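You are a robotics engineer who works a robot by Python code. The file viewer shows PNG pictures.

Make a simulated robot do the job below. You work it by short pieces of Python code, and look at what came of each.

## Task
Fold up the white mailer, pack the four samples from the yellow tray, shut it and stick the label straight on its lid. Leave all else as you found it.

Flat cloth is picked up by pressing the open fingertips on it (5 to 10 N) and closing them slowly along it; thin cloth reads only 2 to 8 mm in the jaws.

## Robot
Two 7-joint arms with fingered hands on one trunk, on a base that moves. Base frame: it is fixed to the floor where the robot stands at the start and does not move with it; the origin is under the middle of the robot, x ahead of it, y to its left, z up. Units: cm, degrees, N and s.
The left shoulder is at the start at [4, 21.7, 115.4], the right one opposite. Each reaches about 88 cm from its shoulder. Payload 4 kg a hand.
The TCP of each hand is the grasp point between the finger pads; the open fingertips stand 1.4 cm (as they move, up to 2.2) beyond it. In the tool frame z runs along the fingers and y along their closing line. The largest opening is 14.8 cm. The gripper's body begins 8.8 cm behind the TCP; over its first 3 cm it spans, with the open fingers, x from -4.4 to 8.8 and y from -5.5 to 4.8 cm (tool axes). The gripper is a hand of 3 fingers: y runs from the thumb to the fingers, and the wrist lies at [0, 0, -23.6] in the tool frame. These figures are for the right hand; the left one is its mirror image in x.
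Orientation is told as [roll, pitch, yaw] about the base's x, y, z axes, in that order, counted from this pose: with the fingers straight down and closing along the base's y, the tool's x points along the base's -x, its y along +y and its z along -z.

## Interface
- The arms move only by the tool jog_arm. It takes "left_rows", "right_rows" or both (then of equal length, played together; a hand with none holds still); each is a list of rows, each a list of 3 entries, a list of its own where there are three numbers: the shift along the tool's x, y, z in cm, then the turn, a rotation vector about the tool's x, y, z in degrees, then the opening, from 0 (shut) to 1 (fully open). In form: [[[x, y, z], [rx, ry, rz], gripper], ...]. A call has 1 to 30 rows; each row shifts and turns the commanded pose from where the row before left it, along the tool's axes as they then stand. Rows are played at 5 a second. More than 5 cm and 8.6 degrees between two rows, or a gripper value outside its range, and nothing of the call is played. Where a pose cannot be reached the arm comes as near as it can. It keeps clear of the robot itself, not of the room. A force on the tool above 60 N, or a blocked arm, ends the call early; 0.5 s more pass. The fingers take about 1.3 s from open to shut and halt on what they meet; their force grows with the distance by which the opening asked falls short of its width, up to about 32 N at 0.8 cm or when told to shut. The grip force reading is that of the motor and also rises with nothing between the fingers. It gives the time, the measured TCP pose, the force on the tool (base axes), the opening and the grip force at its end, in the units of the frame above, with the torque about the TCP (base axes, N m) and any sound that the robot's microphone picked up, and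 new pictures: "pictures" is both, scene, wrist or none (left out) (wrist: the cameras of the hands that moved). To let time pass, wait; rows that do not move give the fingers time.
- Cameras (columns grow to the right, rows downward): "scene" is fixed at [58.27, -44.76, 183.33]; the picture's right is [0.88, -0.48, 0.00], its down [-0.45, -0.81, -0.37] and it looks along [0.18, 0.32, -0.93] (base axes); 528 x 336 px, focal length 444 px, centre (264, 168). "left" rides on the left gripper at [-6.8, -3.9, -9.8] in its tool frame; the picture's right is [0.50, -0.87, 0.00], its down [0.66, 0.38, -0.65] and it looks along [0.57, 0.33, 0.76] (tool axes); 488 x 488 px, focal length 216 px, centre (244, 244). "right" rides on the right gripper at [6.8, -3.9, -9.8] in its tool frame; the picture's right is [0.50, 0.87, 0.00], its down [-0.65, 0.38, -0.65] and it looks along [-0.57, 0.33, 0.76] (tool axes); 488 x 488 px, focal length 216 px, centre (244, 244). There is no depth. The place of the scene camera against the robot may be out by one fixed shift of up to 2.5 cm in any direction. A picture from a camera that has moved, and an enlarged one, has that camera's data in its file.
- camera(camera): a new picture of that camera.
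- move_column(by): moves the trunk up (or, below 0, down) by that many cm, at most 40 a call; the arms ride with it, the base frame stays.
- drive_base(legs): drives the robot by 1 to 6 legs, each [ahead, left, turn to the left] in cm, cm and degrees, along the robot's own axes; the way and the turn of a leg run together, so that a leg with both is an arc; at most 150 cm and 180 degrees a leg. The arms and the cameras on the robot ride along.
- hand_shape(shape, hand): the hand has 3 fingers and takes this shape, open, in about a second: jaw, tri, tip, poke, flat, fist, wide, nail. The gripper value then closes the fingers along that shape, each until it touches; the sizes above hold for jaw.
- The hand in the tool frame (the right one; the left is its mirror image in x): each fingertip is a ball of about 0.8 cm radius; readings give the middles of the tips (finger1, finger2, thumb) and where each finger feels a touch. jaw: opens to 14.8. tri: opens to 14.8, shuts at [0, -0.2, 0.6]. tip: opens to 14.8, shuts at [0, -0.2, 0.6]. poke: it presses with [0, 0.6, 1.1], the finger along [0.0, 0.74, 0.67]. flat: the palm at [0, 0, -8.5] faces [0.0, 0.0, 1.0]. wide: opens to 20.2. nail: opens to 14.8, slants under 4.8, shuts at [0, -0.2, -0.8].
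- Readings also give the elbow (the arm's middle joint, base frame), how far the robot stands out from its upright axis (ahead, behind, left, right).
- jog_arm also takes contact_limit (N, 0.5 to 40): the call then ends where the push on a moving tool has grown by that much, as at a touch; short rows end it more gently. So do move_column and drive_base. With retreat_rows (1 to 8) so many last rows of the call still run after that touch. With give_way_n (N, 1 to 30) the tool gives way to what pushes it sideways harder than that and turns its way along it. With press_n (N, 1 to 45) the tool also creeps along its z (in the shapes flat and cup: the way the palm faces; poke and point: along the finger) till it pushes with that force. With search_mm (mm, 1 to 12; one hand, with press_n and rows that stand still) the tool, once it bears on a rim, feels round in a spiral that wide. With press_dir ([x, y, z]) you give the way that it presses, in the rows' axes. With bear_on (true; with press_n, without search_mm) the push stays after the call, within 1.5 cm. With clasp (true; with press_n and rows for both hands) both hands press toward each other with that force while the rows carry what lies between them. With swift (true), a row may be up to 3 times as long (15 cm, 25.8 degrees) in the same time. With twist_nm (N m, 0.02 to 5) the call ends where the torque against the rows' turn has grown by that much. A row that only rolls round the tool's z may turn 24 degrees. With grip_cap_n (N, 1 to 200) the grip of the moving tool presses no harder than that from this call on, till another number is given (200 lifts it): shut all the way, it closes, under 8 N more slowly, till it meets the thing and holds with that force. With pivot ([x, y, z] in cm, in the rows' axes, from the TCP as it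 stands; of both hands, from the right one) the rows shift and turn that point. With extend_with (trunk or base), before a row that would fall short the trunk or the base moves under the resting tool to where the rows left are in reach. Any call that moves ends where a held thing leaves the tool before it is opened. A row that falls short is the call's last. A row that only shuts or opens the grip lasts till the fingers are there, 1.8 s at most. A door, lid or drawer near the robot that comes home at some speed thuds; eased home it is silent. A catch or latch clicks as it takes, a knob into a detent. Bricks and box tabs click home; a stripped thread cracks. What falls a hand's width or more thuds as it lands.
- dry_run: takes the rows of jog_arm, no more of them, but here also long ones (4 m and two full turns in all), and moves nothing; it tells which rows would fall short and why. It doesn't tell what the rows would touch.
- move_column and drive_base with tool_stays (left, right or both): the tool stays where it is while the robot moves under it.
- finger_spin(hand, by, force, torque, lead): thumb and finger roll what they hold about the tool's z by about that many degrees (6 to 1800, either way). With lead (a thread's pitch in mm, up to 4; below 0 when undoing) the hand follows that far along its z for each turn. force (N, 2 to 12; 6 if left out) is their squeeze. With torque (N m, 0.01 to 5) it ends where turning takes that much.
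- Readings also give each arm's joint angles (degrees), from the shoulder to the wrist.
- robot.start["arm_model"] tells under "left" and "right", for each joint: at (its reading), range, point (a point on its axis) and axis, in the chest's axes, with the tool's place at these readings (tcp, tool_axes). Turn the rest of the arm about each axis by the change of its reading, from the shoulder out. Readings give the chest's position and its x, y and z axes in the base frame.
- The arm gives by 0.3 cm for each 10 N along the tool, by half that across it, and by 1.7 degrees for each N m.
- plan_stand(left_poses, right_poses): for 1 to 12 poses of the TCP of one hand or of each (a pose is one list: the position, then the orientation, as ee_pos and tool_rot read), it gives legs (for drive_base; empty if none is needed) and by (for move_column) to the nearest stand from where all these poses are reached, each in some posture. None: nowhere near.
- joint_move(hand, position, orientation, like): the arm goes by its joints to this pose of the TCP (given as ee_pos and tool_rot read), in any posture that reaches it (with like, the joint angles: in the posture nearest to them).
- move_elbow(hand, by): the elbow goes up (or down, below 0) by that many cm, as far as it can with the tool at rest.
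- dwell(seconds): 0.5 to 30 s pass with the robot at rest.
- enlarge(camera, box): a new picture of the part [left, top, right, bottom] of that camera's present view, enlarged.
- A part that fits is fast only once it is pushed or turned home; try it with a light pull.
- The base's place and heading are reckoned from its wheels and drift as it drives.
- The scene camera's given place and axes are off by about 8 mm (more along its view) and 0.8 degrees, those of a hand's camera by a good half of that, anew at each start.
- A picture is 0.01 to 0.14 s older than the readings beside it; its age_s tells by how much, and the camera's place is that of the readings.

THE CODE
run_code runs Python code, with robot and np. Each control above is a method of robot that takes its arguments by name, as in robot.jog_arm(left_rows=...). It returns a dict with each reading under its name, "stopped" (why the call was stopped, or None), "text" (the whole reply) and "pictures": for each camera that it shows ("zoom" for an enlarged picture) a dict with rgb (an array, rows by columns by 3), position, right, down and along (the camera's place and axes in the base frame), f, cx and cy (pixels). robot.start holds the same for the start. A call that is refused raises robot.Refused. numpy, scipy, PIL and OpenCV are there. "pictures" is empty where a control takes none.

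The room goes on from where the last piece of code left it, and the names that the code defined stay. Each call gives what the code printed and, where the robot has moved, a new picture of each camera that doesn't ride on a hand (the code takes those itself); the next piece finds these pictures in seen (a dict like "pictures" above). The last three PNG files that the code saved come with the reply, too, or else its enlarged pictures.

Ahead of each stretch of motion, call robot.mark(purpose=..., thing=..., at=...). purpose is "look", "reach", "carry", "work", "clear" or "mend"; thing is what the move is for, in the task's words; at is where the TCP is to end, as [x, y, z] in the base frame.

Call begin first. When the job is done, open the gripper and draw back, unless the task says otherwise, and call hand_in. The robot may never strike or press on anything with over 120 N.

Request:
begin()

```text
The code runs in /workdir/runs/start0.
t: 0.0
left_ee_pos: [42.63, 15.34, 107.15]
left_tool_rot: [0.0, 0.1, 0.0]
left_ft_force: [-0.6, -0.1, 0.3]
left_torque: [0.0, 0.03, -0.01]
left_finger_gap: 14.76
left_grasp_force: 0.0
left_shape: jaw
left_fingertips: [[-7.05, 4.08, 0.58], [7.09, 4.05, 0.62], [-0.01, -8.13, 0.56]]
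left_joint angles: [106.4, 36.9, -82.2, 112.1, -115.5, 125.9, -56.4]
left_elbow: [33.51, 41.27, 124.68]
right_ee_pos: [42.45, -15.51, 101.67]
right_tool_rot: [0.0, 0.2, 0.0]
right_ft_force: [-0.8, 0.7, -0.6]
right_torque: [-0.01, 0.01, 0.0]
right_finger_gap: 14.78
right_grasp_force: 0.1
right_shape: jaw
right_fingertips: [[7.04, 4.07, 0.65], [-7.03, 4.07, 0.6], [-0.04, -8.21, 0.61]]
right_joint angles: [94.9, 37.5, -76.5, 116.3, -125.6, 129.1, 124.0]
right_elbow: [34.55, -41.68, 118.67]
trunk travel left (down, up): [-32.5, 18.1]
robot x, y, heading: [-0.06, 0.17, -0.0]
stands out: [52.1, 27.6, 47.8, 48.5]
chest position: [0.5, 0.05, 115.42]
chest axes: [[1.0, 0.0, -0.0045], [0.0, 1.0, 0.0], [0.0045, 0.0, 1.0]]
at 0 s; pictures: scene
```

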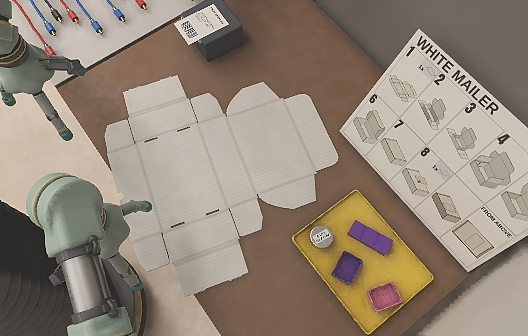

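```python
from PIL import Image
import numpy as np
print(robot.start.keys())
print(robot.start['text'] if 'text' in robot.start else '')
def save(p, name):
    Image.fromarray(np.asarray(p['rgb']).astype(np.uint8)).save(name)
r = robot.enlarge(camera='scene', box=[335,20,528,280])
print(r['text'])
p=r['pictures']['zoom']; print(p['rgb'].shape, {k:v for k,v in p.items() if k!='rgb'})
save(p,'sheet.png')
r = robot.enlarge(camera='scene', box=[90,60,350,310])
save(r['pictures']['zoom'],'blank.png')
r = robot.enlarge(camera='scene', box=[280,180,450,336])
save(r['pictures']['zoom'],'tray.png')
```

```text
dict_keys(['stopped', 'text', 't', 'left_ee_pos', 'left_tool_rot', 'left_ft_force', 'left_torque', 'left_finger_gap', 'left_grasp_force', 'left_shape', 'left_fingertips', 'left_joint angles', 'left_elbow', 'right_ee_pos', 'right_tool_rot', 'right_ft_force', 'right_torque', 'right_finger_gap', 'right_grasp_force', 'right_shape', 'right_fingertips', 'right_joint angles', 'right_elbow', 'trunk travel left (down, up)', 'robot x, y, heading', 'stands out', 'chest position', 'chest axes', 'pictures', 'arm_model'])
t: 0.0
left_ee_pos: [42.63, 15.34, 107.15]
left_tool_rot: [0.0, 0.1, 0.0]
left_ft_force: [-0.6, -0.1, 0.3]
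left_torque: [0.0, 0.03, -0.01]
left_finger_gap: 14.76
left_grasp_force: 0.0
left_shape: jaw
left_fingertips: [[-7.05, 4.08, 0.58], [7.09, 4.05, 0.62], [-0.01, -8.13, 0.56]]
left_joint angles: [106.4, 36.9, -82.2, 112.1, -115.5, 125.9, -56.4]
left_elbow: [33.51, 41.27, 124.68]
right_ee_pos: [42.45, -15.51, 101.67]
right_tool_rot: [0.0, 0.2, 0.0]
right_ft_force: [-0.8, 0.7, -0.6]
right_torque: [-0.01, 0.01, 0.0]
right_finger_gap: 14.78
right_grasp_force: 0.1
right_shape: jaw
right_fingertips: [[7.04, 4.07, 0.65], [-7.03, 4.07, 0.6], [-0.04, -8.21, 0.61]]
right_joint angles: [94.9, 37.5, -76.5, 116.3, -125.6, 129.1, 124.0]
right_elbow: [34.55, -41.68, 118.67]
trunk travel left (down, up): [-32.5, 18.1]
robot x, y, heading: [-0.06, 0.17, -0.0]
stands out: [52.1, 27.6, 47.8, 48.5]
chest position: [0.5, 0.05, 115.42]
chest axes: [[1.0, 0.0, -0.0045], [0.0, 1.0, 0.0], [0.0045, 0.0, 1.0]]
1.29 times; it has an f, cx and cy of its own
(336, 528, 3) {'position': array([ 58.27, -44.76, 183.33]), 'right': array([ 0.8754, -0.4834,  0.    ]), 'down': array([-0.4491, -0.8132, -0.3703]), 'along': array([ 0.179 ,  0.3242, -0.9289]), 'f': 574.3, 'cx': 186.8, 'cy': 191.3, 'age_s': 0.032}
at 0 s; pictures: sheet.png, blank.png, tray.png
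```

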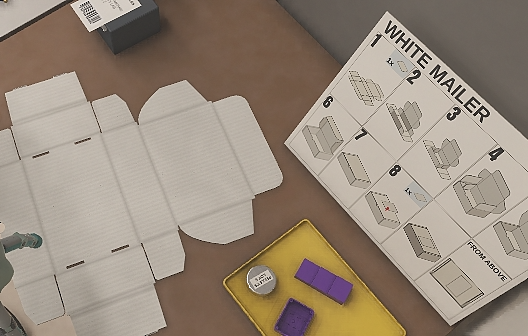

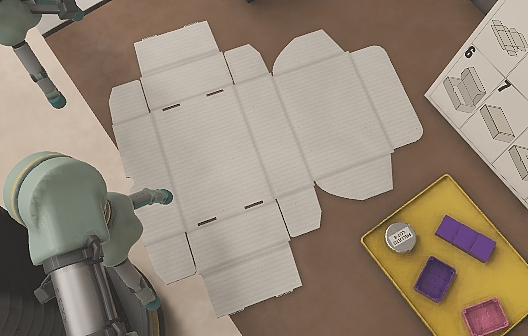

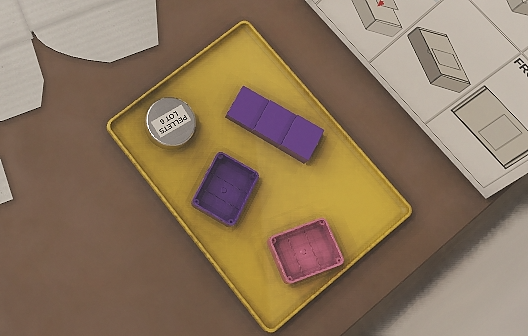

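```python
import cv2
def zoom(box, cam='scene'):
    return robot.enlarge(camera=cam, box=list(box))['pictures']['zoom']
S0 = robot.start['pictures']['scene']
print({k:v for k,v in S0.items() if k!='rgb'})
# build 6x mosaic
def mosaic(x0,y0,x1,y1,cam='scene',W=528,H=336,f0=444,cx0=264,cy0=168,k=6):
    out=np.zeros(((y1-y0)*k,(x1-x0)*k,3),np.uint8)
    tw,th=W//k,H//k
    for ty in range(y0,y1,th-2):
        for tx in range(x0,x1,tw-2):
            a=min(tx,W-tw); b=min(ty,H-th)
            p=zoom([a,b,a+tw,b+th],cam)
            s=p['f']/f0
            # full px u = cx0+(u'-cx)/s
            M=np.array([[k/s,0,(cx0-p['cx']/s-x0)*k],[0,k/s,(cy0-p['cy']/s-y0)*k]])
            im=cv2.warpAffine(np.asarray(p['rgb']).astype(np.uint8),M,(out.shape[1],out.shape[0]))
            m=cv2.warpAffine(np.ones(p['rgb'].shape[:2],np.uint8)*255,M,(out.shape[1],out.shape[0]))
            m=m==255
            out[m]=im[m]
    return out
big=mosaic(0,0,528,336)
print(big.shape)
Image.fromarray(big).save('/tmp/big0.png')
# rectify sheet
src=np.float32([[418.5,28.5],[528,0],[468,271],[339.5,130]])
Image.fromarray(big[20*6:280*6,335*6:528*6]).rotate(50,expand=True,resample=Image.BICUBIC).save('sheet.png')
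```

```text
{'position': array([ 58.27, -44.76, 183.33]), 'right': array([ 0.8754, -0.4834,  0.    ]), 'down': array([-0.4491, -0.8132, -0.3703]), 'along': array([ 0.179 ,  0.3242, -0.9289]), 'f': 444.4, 'cx': 264.0, 'cy': 168.0, 'age_s': 0.032}
(2016, 3168, 3)
at 0 s; pictures: sheet.png
```

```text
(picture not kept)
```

```python
L0=robot.camera(camera='left')['pictures']['left']
R0=robot.camera(camera='right')['pictures']['right']
for p in (L0,R0): print({k:v for k,v in p.items() if k!='rgb'})
Image.fromarray(np.hstack([L0['rgb'],R0['rgb']]).astype(np.uint8)).resize((1952,976),Image.BICUBIC).save('hands.png')
Image.fromarray(big[60*6:310*6,90*6:350*6]).save('blank.png')
Image.fromarray(big[0:100*6,0:280*6]).save('label.png')
```

```text
{'position': array([ 49.51,  11.56, 116.8 ]), 'right': array([-4.990e-01, -8.666e-01,  7.000e-04]), 'down': array([-0.6555,  0.378 ,  0.6538]), 'along': array([-0.5668,  0.3259, -0.7567]), 'f': 216.4, 'cx': 244.0, 'cy': 244.0, 'age_s': 0.014}
{'position': array([ 35.76, -19.43, 111.54]), 'right': array([-0.4997,  0.8662,  0.0016]), 'down': array([0.6569, 0.3778, 0.6525]), 'along': array([ 0.5645,  0.3271, -0.7578]), 'f': 216.4, 'cx': 244.0, 'cy': 244.0, 'age_s': 0.024}
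at 0 s; pictures: hands.png, blank.png, label.png
```

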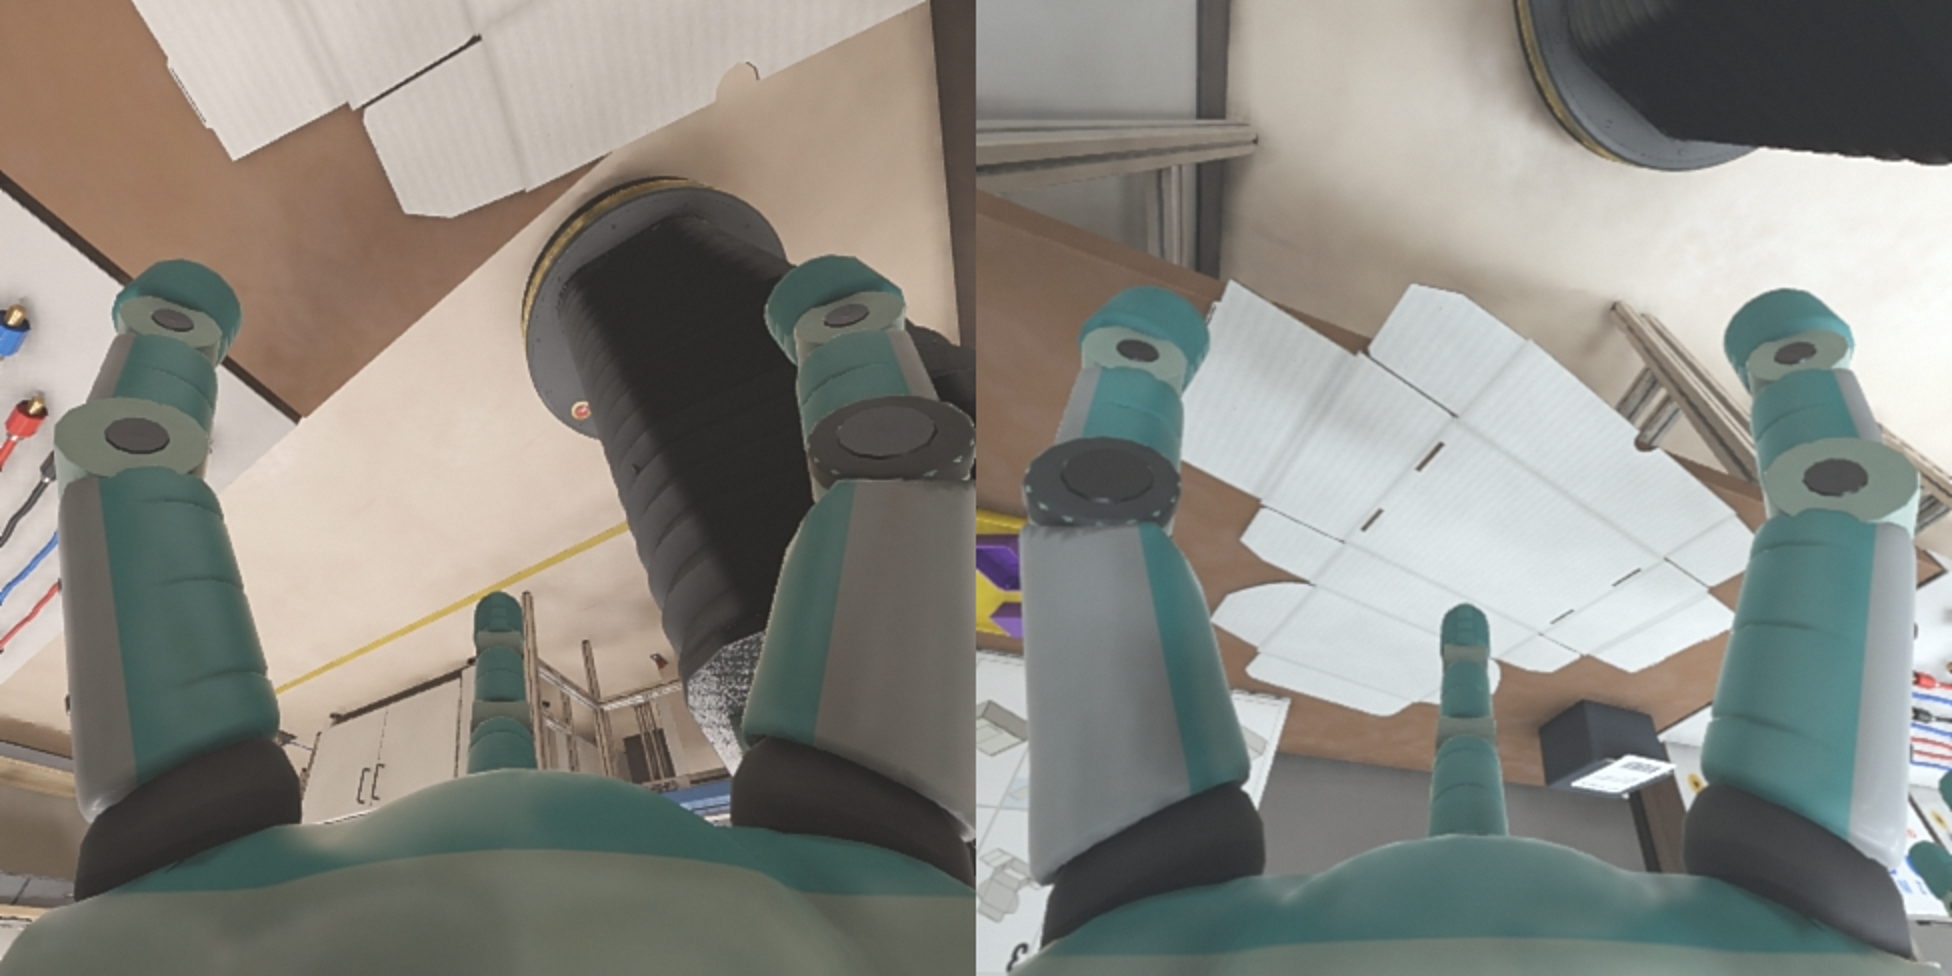

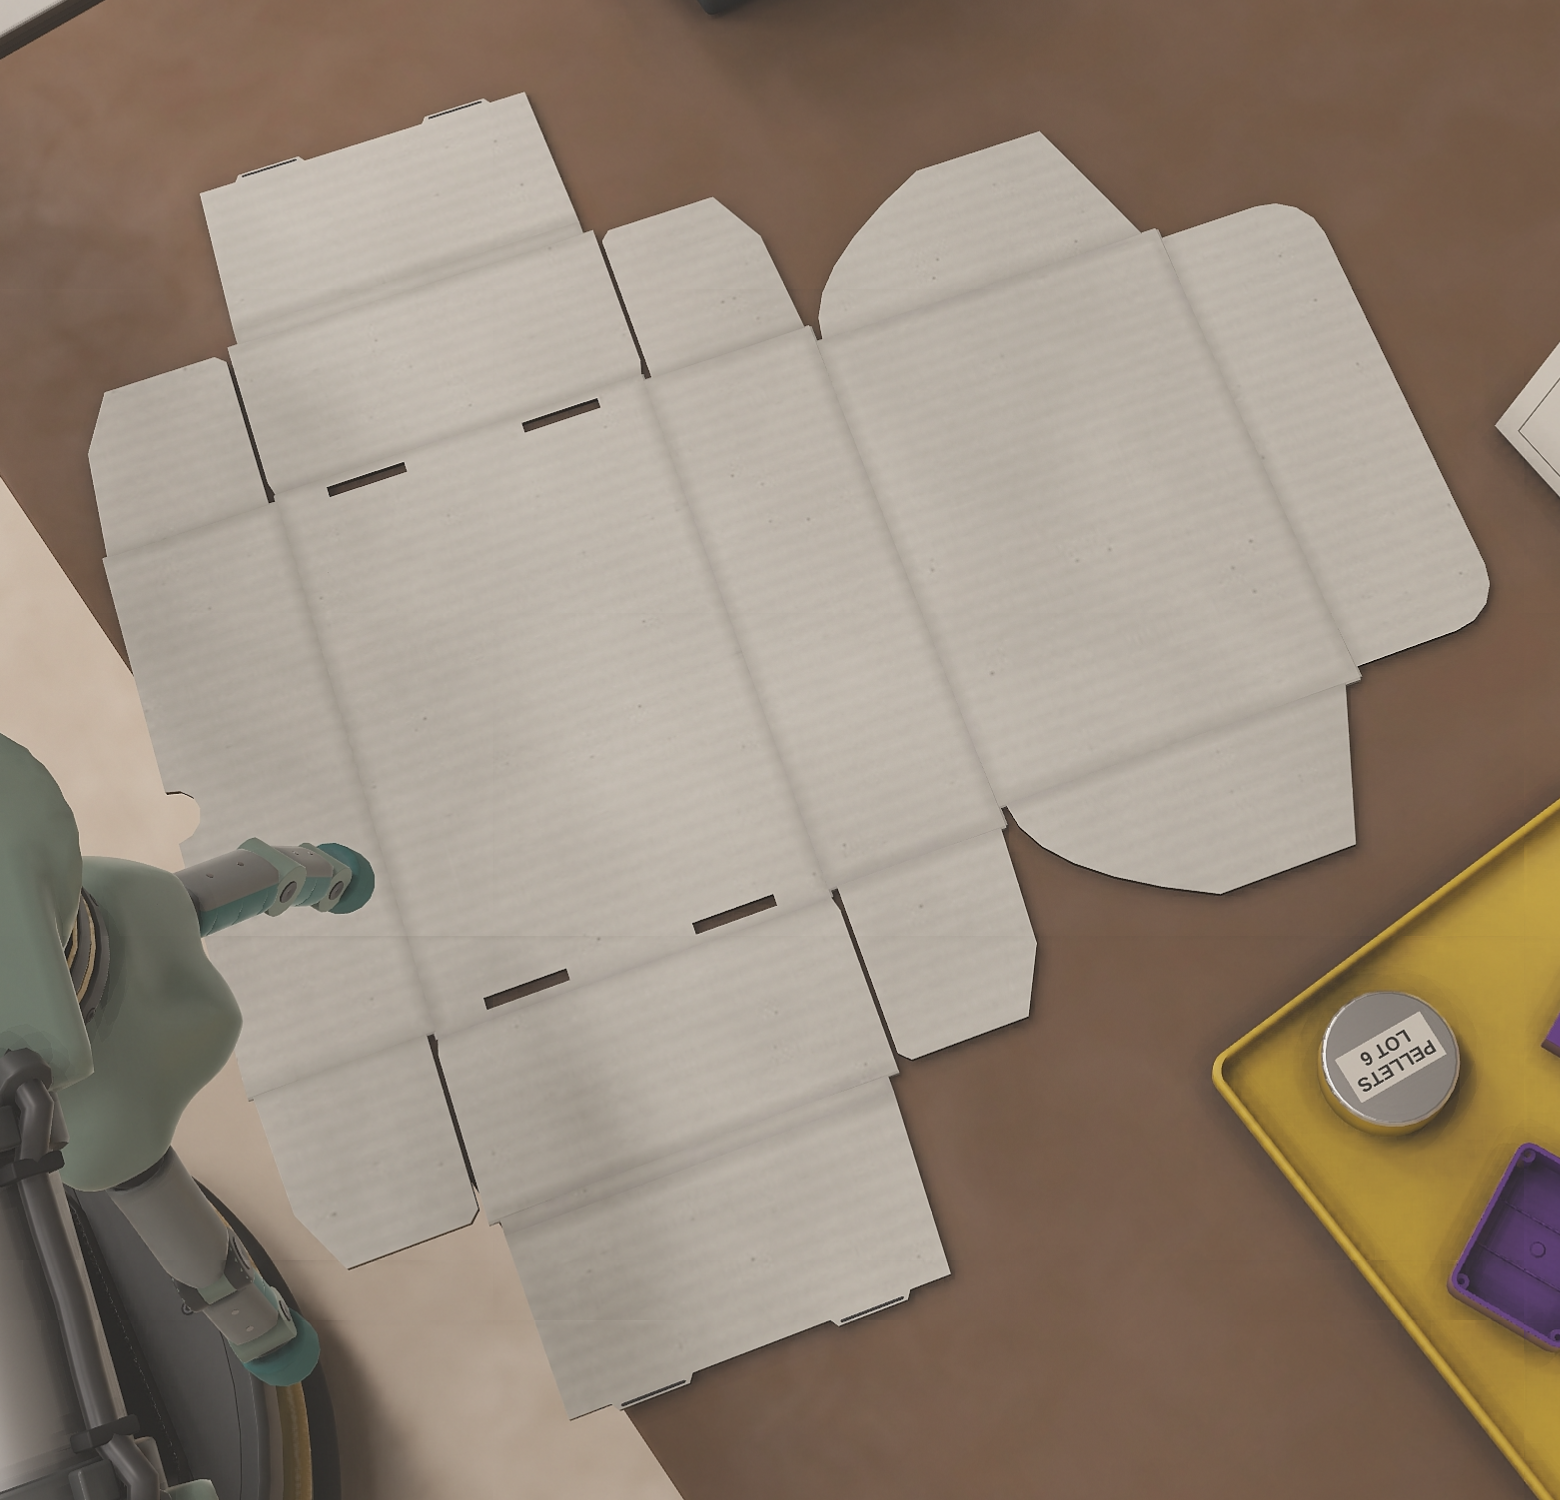

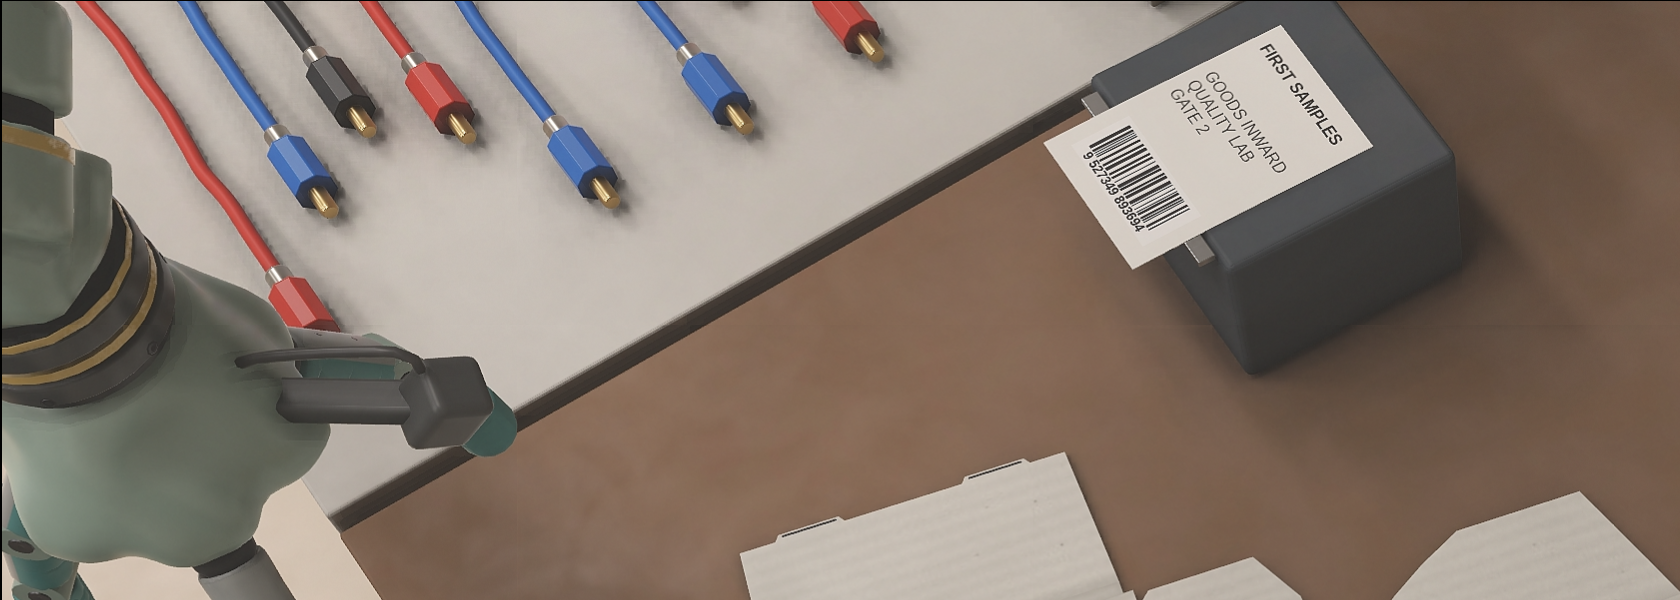

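```python
def hmosaic(cam,x0=0,y0=0,x1=488,y1=488,k=4):
    return mosaic(x0,y0,x1,y1,cam=cam,W=488,H=488,f0=216.4,cx0=244,cy0=244,k=k)
bigR=hmosaic('right'); bigL=hmosaic('left')
Image.fromarray(bigR[400:1700,:1952]).save('r.png')
Image.fromarray(bigL[:1000,:]).save('l.png')
import pprint
pprint.pprint(robot.start['arm_model'])
```

```text
{'left': {'at': [106.43, 36.92, -82.23, 112.13, -115.47, 125.92, -56.43],
          'axis': [[0.0, -1.0, 0.0],
                   [-0.2871, 0.0, 0.9579],
                   [-0.7658, -0.6007, -0.2295],
                   [0.3623, -0.1081, -0.9258],
                   [-0.2036, 0.9601, -0.1918],
                   [0.4743, 0.7221, 0.5035],
                   [-0.0078, 0.0005, 1.0]],
          'point': [[3.48, 14.64, 0.1],
                    [3.48, 21.66, 0.1],
                    [11.87, 28.24, 2.61],
                    [33.04, 41.22, 9.38],
                    [37.59, 33.46, 12.07],
                    [41.44, 15.32, 15.69],
                    [41.48, 15.32, 10.19]],
          'range': [[-66.0, 170.0],
                    [-23.0, 147.0],
                    [-147.0, 147.0],
                    [2.0, 144.0],
                    [-164.0, 164.0],
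                    [-164.0, 164.0],
                    [-172.0, 172.0]],
          'slides': [False, False, False, False, False, False, False],
          'tcp': [41.62, 15.31, -7.88],
          'tool_axes': [[-1.0, -0.0009, -0.0078],
                        [-0.0009, 1.0, -0.0005],
                        [0.0078, -0.0005, -1.0]]},
 'right': {'at': [94.91, 37.51, -76.5, 116.28, -125.61, 129.14, 123.98],
           'axis': [[0.0, -1.0, 0.0],
                    [0.0901, 0.0, -0.9959],
                    [0.7901, -0.6089, 0.0715],
                    [-0.2292, -0.1852, 0.9556],
                    [0.16, 0.9612, 0.2247],
                    [-0.4803, 0.7181, -0.5037],
                    [0.0078, 0.0004, -1.0]],
           'point': [[3.48, -14.64, 0.1],
                     [3.48, -21.65, 0.1],
                     [12.13, -28.32, 0.88],
                     [34.04, -41.57, 3.57],
                     [38.35, -33.64, 6.14],
                     [41.37, -15.49, 10.38],
                     [41.42, -15.48, 4.88]],
           'range': [[-66.0, 170.0],
                     [-23.0, 147.0],
                     [-147.0, 147.0],
                     [2.0, 144.0],
                     [-164.0, 164.0],
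                     [-164.0, 164.0],
                     [-172.0, 172.0]],
           'slides': [False, False, False, False, False, False, False],
           'tcp': [41.56, -15.48, -13.18],
           'tool_axes': [[-1.0, -0.0004, -0.0078],
                         [-0.0004, 1.0, 0.0004],
                         [0.0078, 0.0004, -1.0]]}}
at 0 s; pictures: r.png, l.png
```

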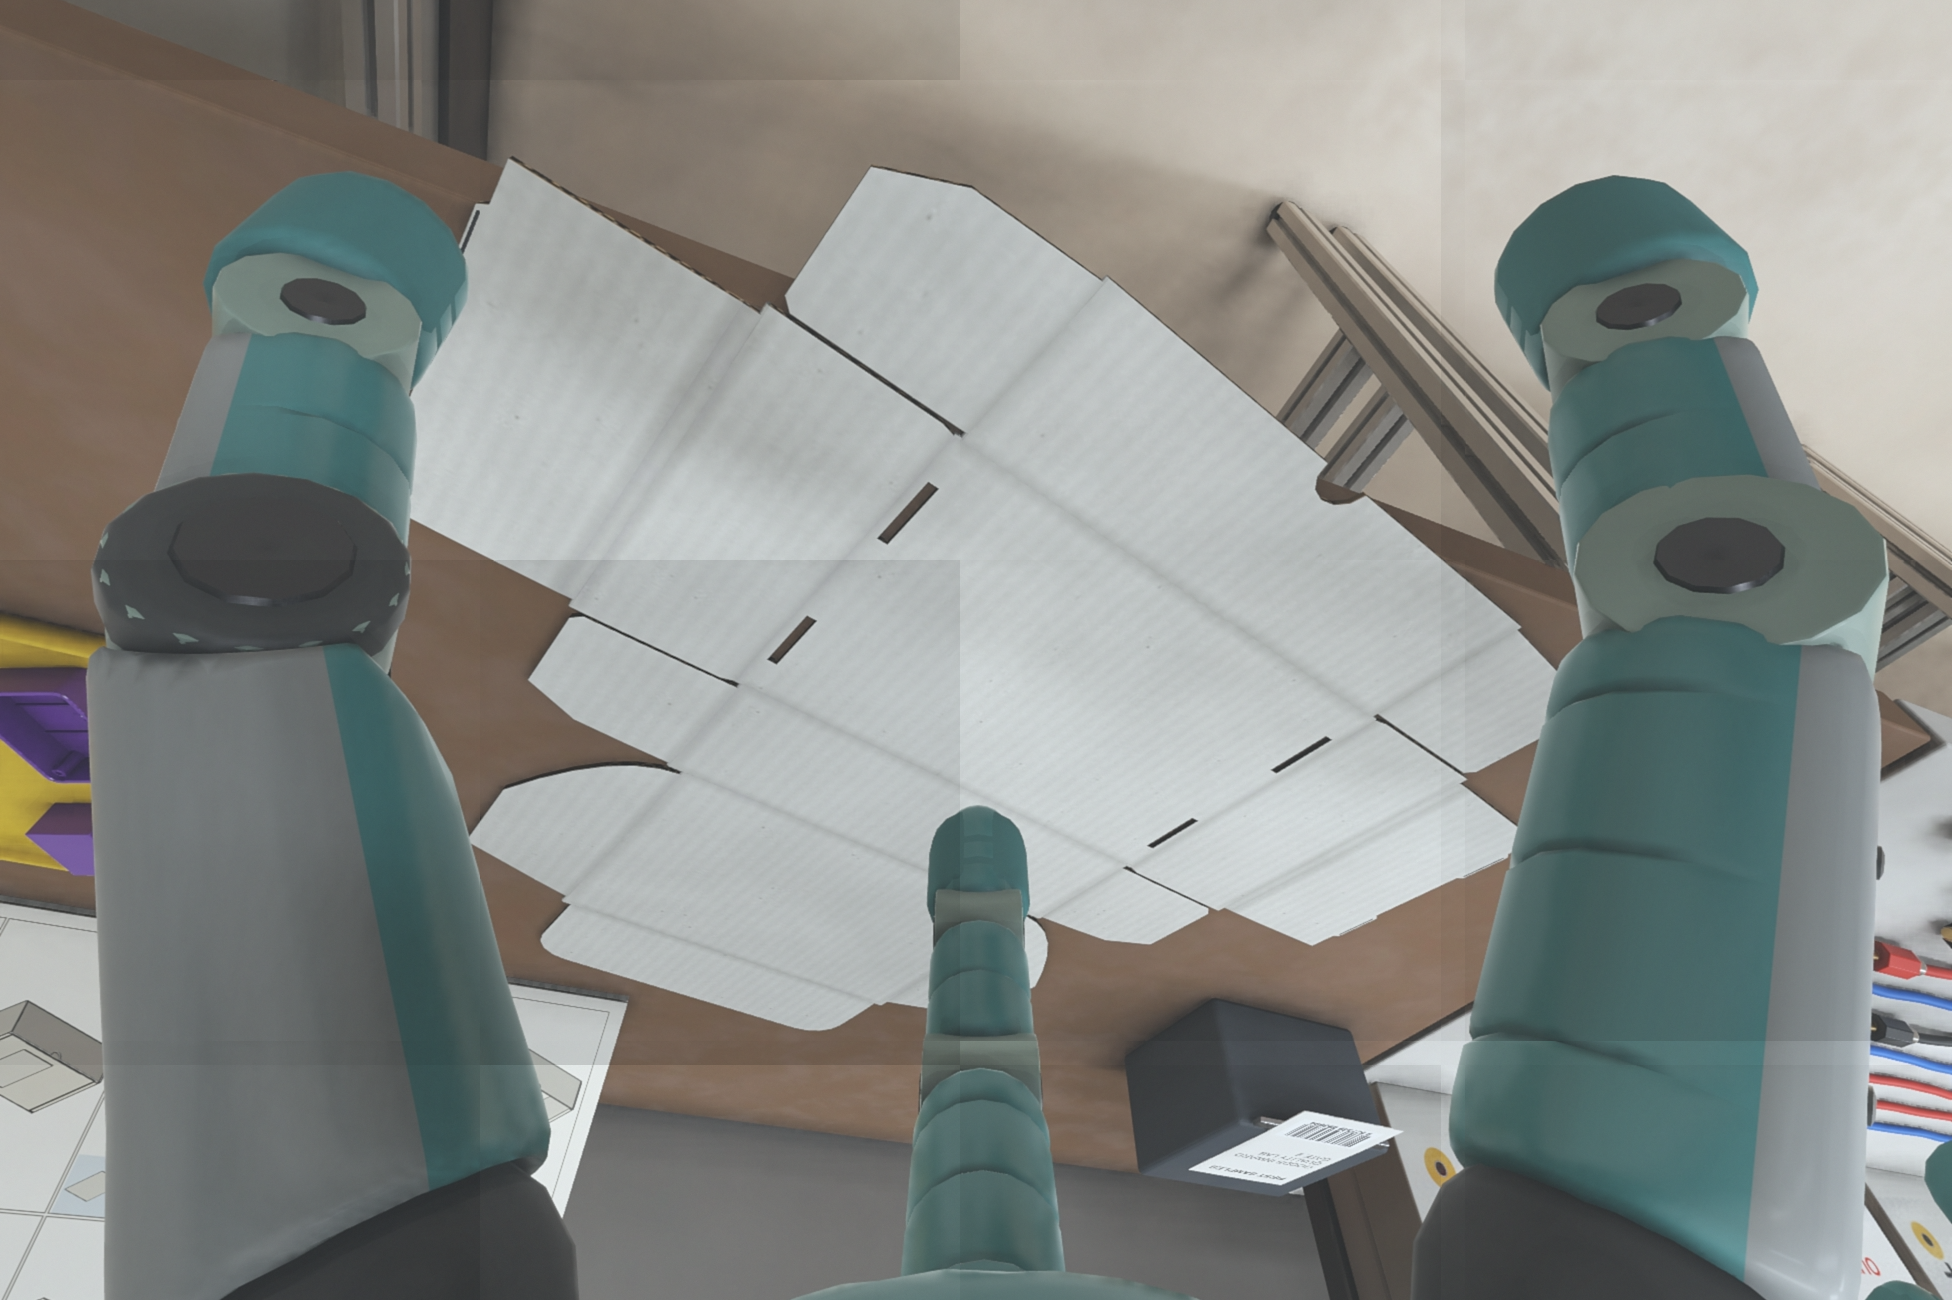

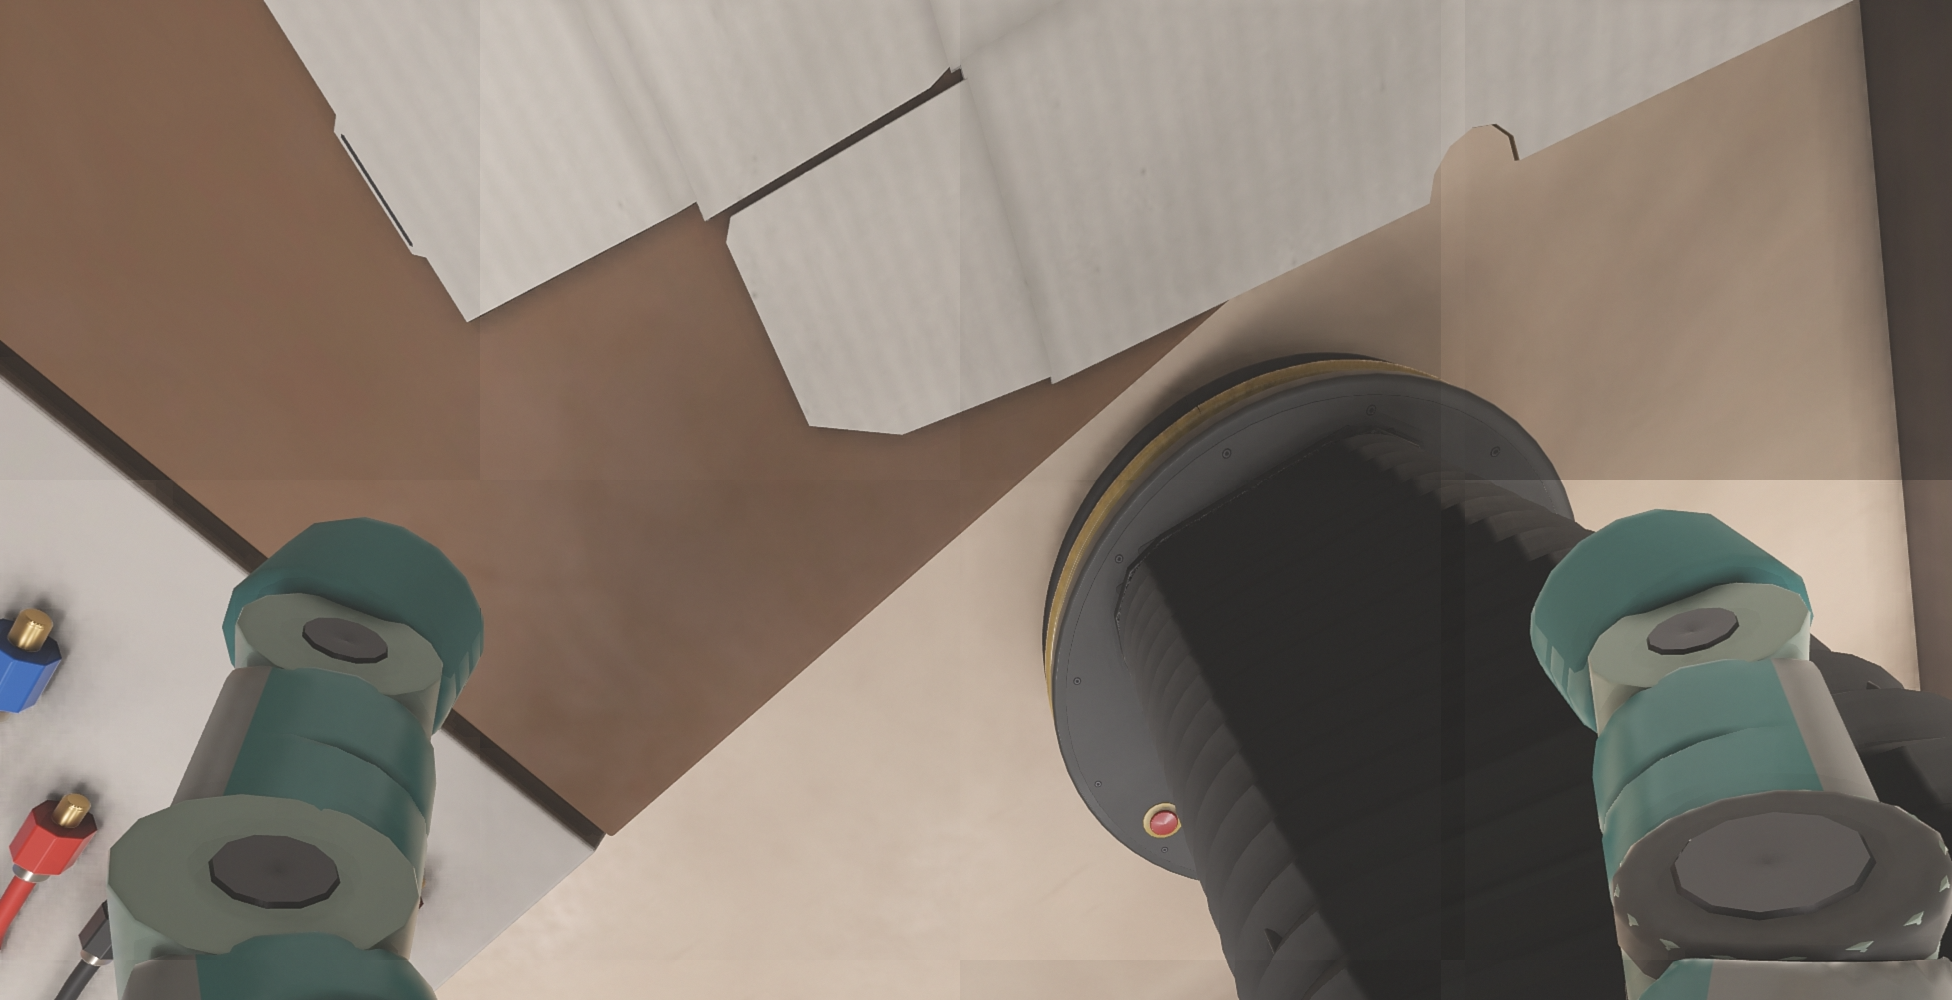

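```python
from scipy.spatial.transform import Rotation as Rot
from scipy.optimize import least_squares
sc={'FL':(272,500),'FR':(432,1036),'BL':(647,377),'BR':(835,890),'LIf':(201,194),'LIb':(525,93),'RIf':(570,1419),'RIb':(950,1273),
'LFe1':(105,392),'LFe2':(89,455),'LFe3':(215,357),'FTL':(104,559),'RFe1':(348,1269),'RFe2':(294,1217),'RFe3':(473,1223),'FTR':(249,1100),
'nL':(165,793),'nR':(181,845),'RBe1':(1029,1016),'RBe2':(1037,943),'LBe1':(713,197),'LBe2':(761,236),'RW1':(1356,844),'RW2':(1221,894),'LW1':(1040,131),'LW2':(917,171),'lidR':(1361,679),'lidL':(1158,229)}
sc={k:(90+u/6,60+v/6) for k,(u,v) in sc.items()}
rc={'FR':(962,434),'BR':(738,684),'FL':(1377,716),'BL':(1127,868),'RIf':(511,157),'RFe1':(872,166),'RFe2':(973,187),'RFe3':(786,295),'FTR':(1105,277),'nR':(1326,463),'nL':(1364,494),'FTL':(1521,629),'LIb':(1313,945),'RBe1':(528,680),'RBe2':(574,719),'LBe1':(1151,944),'LBe2':(1106,940),'RW1':(470,843),'RW2':(503,789),'lidR':(563,901),'lidL':(881,1004)}
rc={k:(u/4,(v+400)/4) for k,(u,v) in rc.items()}
lc={'FL':(960,72),'LIf':(467,321),'LFe1':(809,425),'LFe2':(902,434),'LFe3':(727,242),'FTL':(1052,383),'nL':(1430,204),'nR':(1518,159)}
lc={k:(u/4,v/4) for k,(u,v) in lc.items()}
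def camR(p):
    M=np.array([p['right'],p['down'],p['along']]).T
    U,_,Vt=np.linalg.svd(M); return U@Vt
def mk(p,d=np.zeros(6)):
    R=camR(p)
    return dict(pos=np.array(p['position'])+R@d[:3],R=R@Rot.from_rotvec(np.radians(d[3:6])).as_matrix(),f=p['f'],cx=p['cx'],cy=p['cy'])
def proj(c,X):
    X=np.asarray(X,float); q=(X-c['pos'])@c['R']
    return np.stack([c['cx']+c['f']*q[...,0]/q[...,2],c['cy']+c['f']*q[...,1]/q[...,2]],-1)
def ray(c,uv):
    d=c['R']@np.array([(uv[0]-c['cx'])/c['f'],(uv[1]-c['cy'])/c['f'],1]); return d/np.linalg.norm(d)
def onz(c,uv,z):
    d=ray(c,uv); return c['pos']+d*(z-c['pos'][2])/d[2]
def tri(obs):
    A=np.zeros((3,3));b=np.zeros(3)
    for c,uv in obs:
        d=ray(c,uv);P=np.eye(3)-np.outer(d,d);A+=P;b+=P@c['pos']
    X=np.linalg.solve(A,b)
    return X,[float(np.linalg.norm(np.cross(ray(c,uv),X-c['pos']))) for c,uv in obs]
for k in lc:
    if k in rc: print(k,tri([(mk(L0),lc[k]),(mk(R0),rc[k])]))
names=list(sc)
def res(x):
    cs,cr,cl=mk(S0,x[:6]),mk(R0,x[6:12]),mk(L0,x[12:18]);z=x[18]
    P=x[19:].reshape(-1,2);o=[]
    for i,k in enumerate(names):
        X=[*P[i],z]
        o+=list((proj(cs,X)-sc[k])/0.3)
        if k in rc:o+=list((proj(cr,X)-rc[k])/0.5)
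        if k in lc:o+=list((proj(cl,X)-lc[k])/0.5)
    o+=list(x[:3]/1.5)+list(x[3:6]/0.6)+list(x[6:9]/0.3)+list(x[9:12]/0.35)+list(x[12:15]/0.3)+list(x[15:18]/0.35)
    return np.array(o)
x0=np.r_[np.zeros(18),85,np.array([onz(mk(S0),sc[k],85)[:2] for k in names]).ravel()]
s=least_squares(res,x0);x=s.x
print(np.round(x[:19],2),np.sqrt(np.mean(s.fun**2)))
PP={k:x[19:].reshape(-1,2)[i] for i,k in enumerate(names)}
for k in names: print(k,np.round(PP[k],2))
dS,dR,dL,ZT=x[:6],x[6:12],x[12:18],x[18]
```

```text
FL (array([52.24373371, 10.41603095, 86.93653562]), [0.10901839694561086, 0.10901839694560952])
FTL (array([45.60682982, 11.29254816, 86.9935821 ]), [0.10207769185848853, 0.10207769185848345])
nL (array([44.10626783,  1.11018712, 86.82028386]), [0.06117697401451313, 0.06117697401450222])
nR (array([43.8519472 , -0.97837245, 86.811176  ]), [0.03540124351731147, 0.03540124351730565])
[-1.34e+00 -2.70e-01  1.13e+00  1.70e-01 -2.00e-02 -6.00e-02 -1.30e-01
 -1.30e-01  1.00e-02  3.70e-01  1.90e-01 -1.60e-01 -1.10e-01  9.00e-02
 -9.00e-02 -1.00e-02 -2.40e-01  1.50e-01  8.64e+01] 0.3281943735266284
FL [52.26 10.57]
FR [ 48.99 -12.34]
BL [67.67  8.38]
BR [ 64.45 -14.51]
LIf [55.08 25.08]
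LIb [69.   23.08]
RIf [ 47.64 -27.07]
RIb [ 61.6  -29.04]
LFe1 [48.22 18.29]
LFe2 [46.62 15.98]
LFe3 [52.7  17.63]
FTL [45.49 11.47]
RFe1 [ 42.94 -18.59]
RFe2 [ 42.01 -15.97]
RFe3 [ 47.49 -19.25]
FTR [ 42.23 -11.32]
nL [43.97  1.13]
nR [43.71 -1.02]
RBe1 [ 68.53 -22.25]
RBe2 [ 70.12 -19.96]
LBe1 [73.73 14.66]
LBe2 [74.64 12.02]
RW1 [ 82.52 -22.32]
RW2 [ 77.05 -21.63]
LW1 [87.2 10.9]
LW2 [81.75 11.67]
lidR [ 86.14 -16.75]
lidL [89.18  4.38]
at 0 s; pictures: none, as the robot has not moved
```

```python
CS=mk(S0,dS)
C0=np.mean([PP[k] for k in ('FL','FR','BL','BR')],0)
e=(PP['BL']-PP['FL'])+(PP['BR']-PP['FR']); yaw0=np.degrees(np.arctan2(e[1],e[0]));print(C0,yaw0)
def R2(a):
    a=np.radians(a);return np.array([[np.cos(a),-np.sin(a)],[np.sin(a),np.cos(a)]])
for k in names: print(k,np.round((PP[k]-C0)@R2(yaw0),2),end='; ')
def ortho(img,c,z,org,yaw,ur,vr,ppc=25,k=6,off=(0,0),grid=5):
    # picture: up = +u (ahead), left = +v
    us=np.arange(ur[1],ur[0],-1/ppc);vs=np.arange(vr[1],vr[0],-1/ppc)
    U,V=np.meshgrid(us,vs,indexing='ij')
    XY=np.stack([U,V],-1)@R2(yaw).T+org
    uv=proj(c,np.concatenate([XY,np.full(U.shape+(1,),z)],-1))
    o=cv2.remap(img,((uv[...,0]-off[0])*k).astype(np.float32),((uv[...,1]-off[1])*k).astype(np.float32),cv2.INTER_LINEAR).copy()
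    if grid:
        ov=o.copy()
        for u in np.arange(np.ceil(ur[0]/grid)*grid,ur[1],grid):
            y=int(round((ur[1]-u)*ppc));cv2.line(ov,(0,y),(o.shape[1],y),(0,255,255),1);cv2.putText(o,'%g'%u,(2,y-2),0,0.5,(255,255,0),1);cv2.putText(ov,'%g'%u,(2,y-2),0,0.5,(255,255,0),1)
        for v in np.arange(np.ceil(vr[0]/grid)*grid,vr[1],grid):
            xx=int(round((vr[1]-v)*ppc));cv2.line(ov,(xx,0),(xx,o.shape[0]),(0,255,255),1);cv2.putText(o,'%g'%v,(xx+2,14),0,0.5,(255,255,0),1);cv2.putText(ov,'%g'%v,(xx+2,14),0,0.5,(255,255,0),1)
        o=cv2.addWeighted(o,0.7,ov,0.3,0)
    return o
Image.fromarray(ortho(big,CS,ZT,C0,yaw0,(-18,40),(-30,30),ppc=30)).save('o1.png')
Image.fromarray(ortho(big,CS,ZT,np.zeros(2),0,(30,125),(-70,55),ppc=13)).save('o2.png')
```

```text
[58.34444115 -1.97135345] -8.040043454955484
FL [-7.78 11.57]; FR [ -7.82 -11.57]; BL [ 7.79 11.56]; BR [  7.8  -11.56]; LIf [-7.01 26.33]; LIb [ 7.04 26.3 ]; RIf [ -7.09 -26.35]; RIb [  7.01 -26.34]; LFe1 [-12.86  18.65]; LFe2 [-14.12  16.14]; LFe3 [-8.33 18.62]; FTL [-14.61  11.51]; RFe1 [-12.92 -18.61]; RFe2 [-14.21 -16.14]; RFe3 [ -8.33 -18.62]; FTR [-14.65 -11.51]; nL [-14.67   1.06]; nR [-14.62  -1.11]; RBe1 [ 12.92 -18.65]; RBe2 [ 14.18 -16.17]; LBe1 [12.9  18.61]; LBe2 [14.18 16.14]; RW1 [ 26.78 -16.77]; RW2 [ 21.27 -16.85]; LW1 [26.77 16.78]; LW2 [21.27 16.78]; lidR [ 29.59 -10.75]; lidL [29.64 10.6 ];
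at 0 s; pictures: o1.png, o2.png
```

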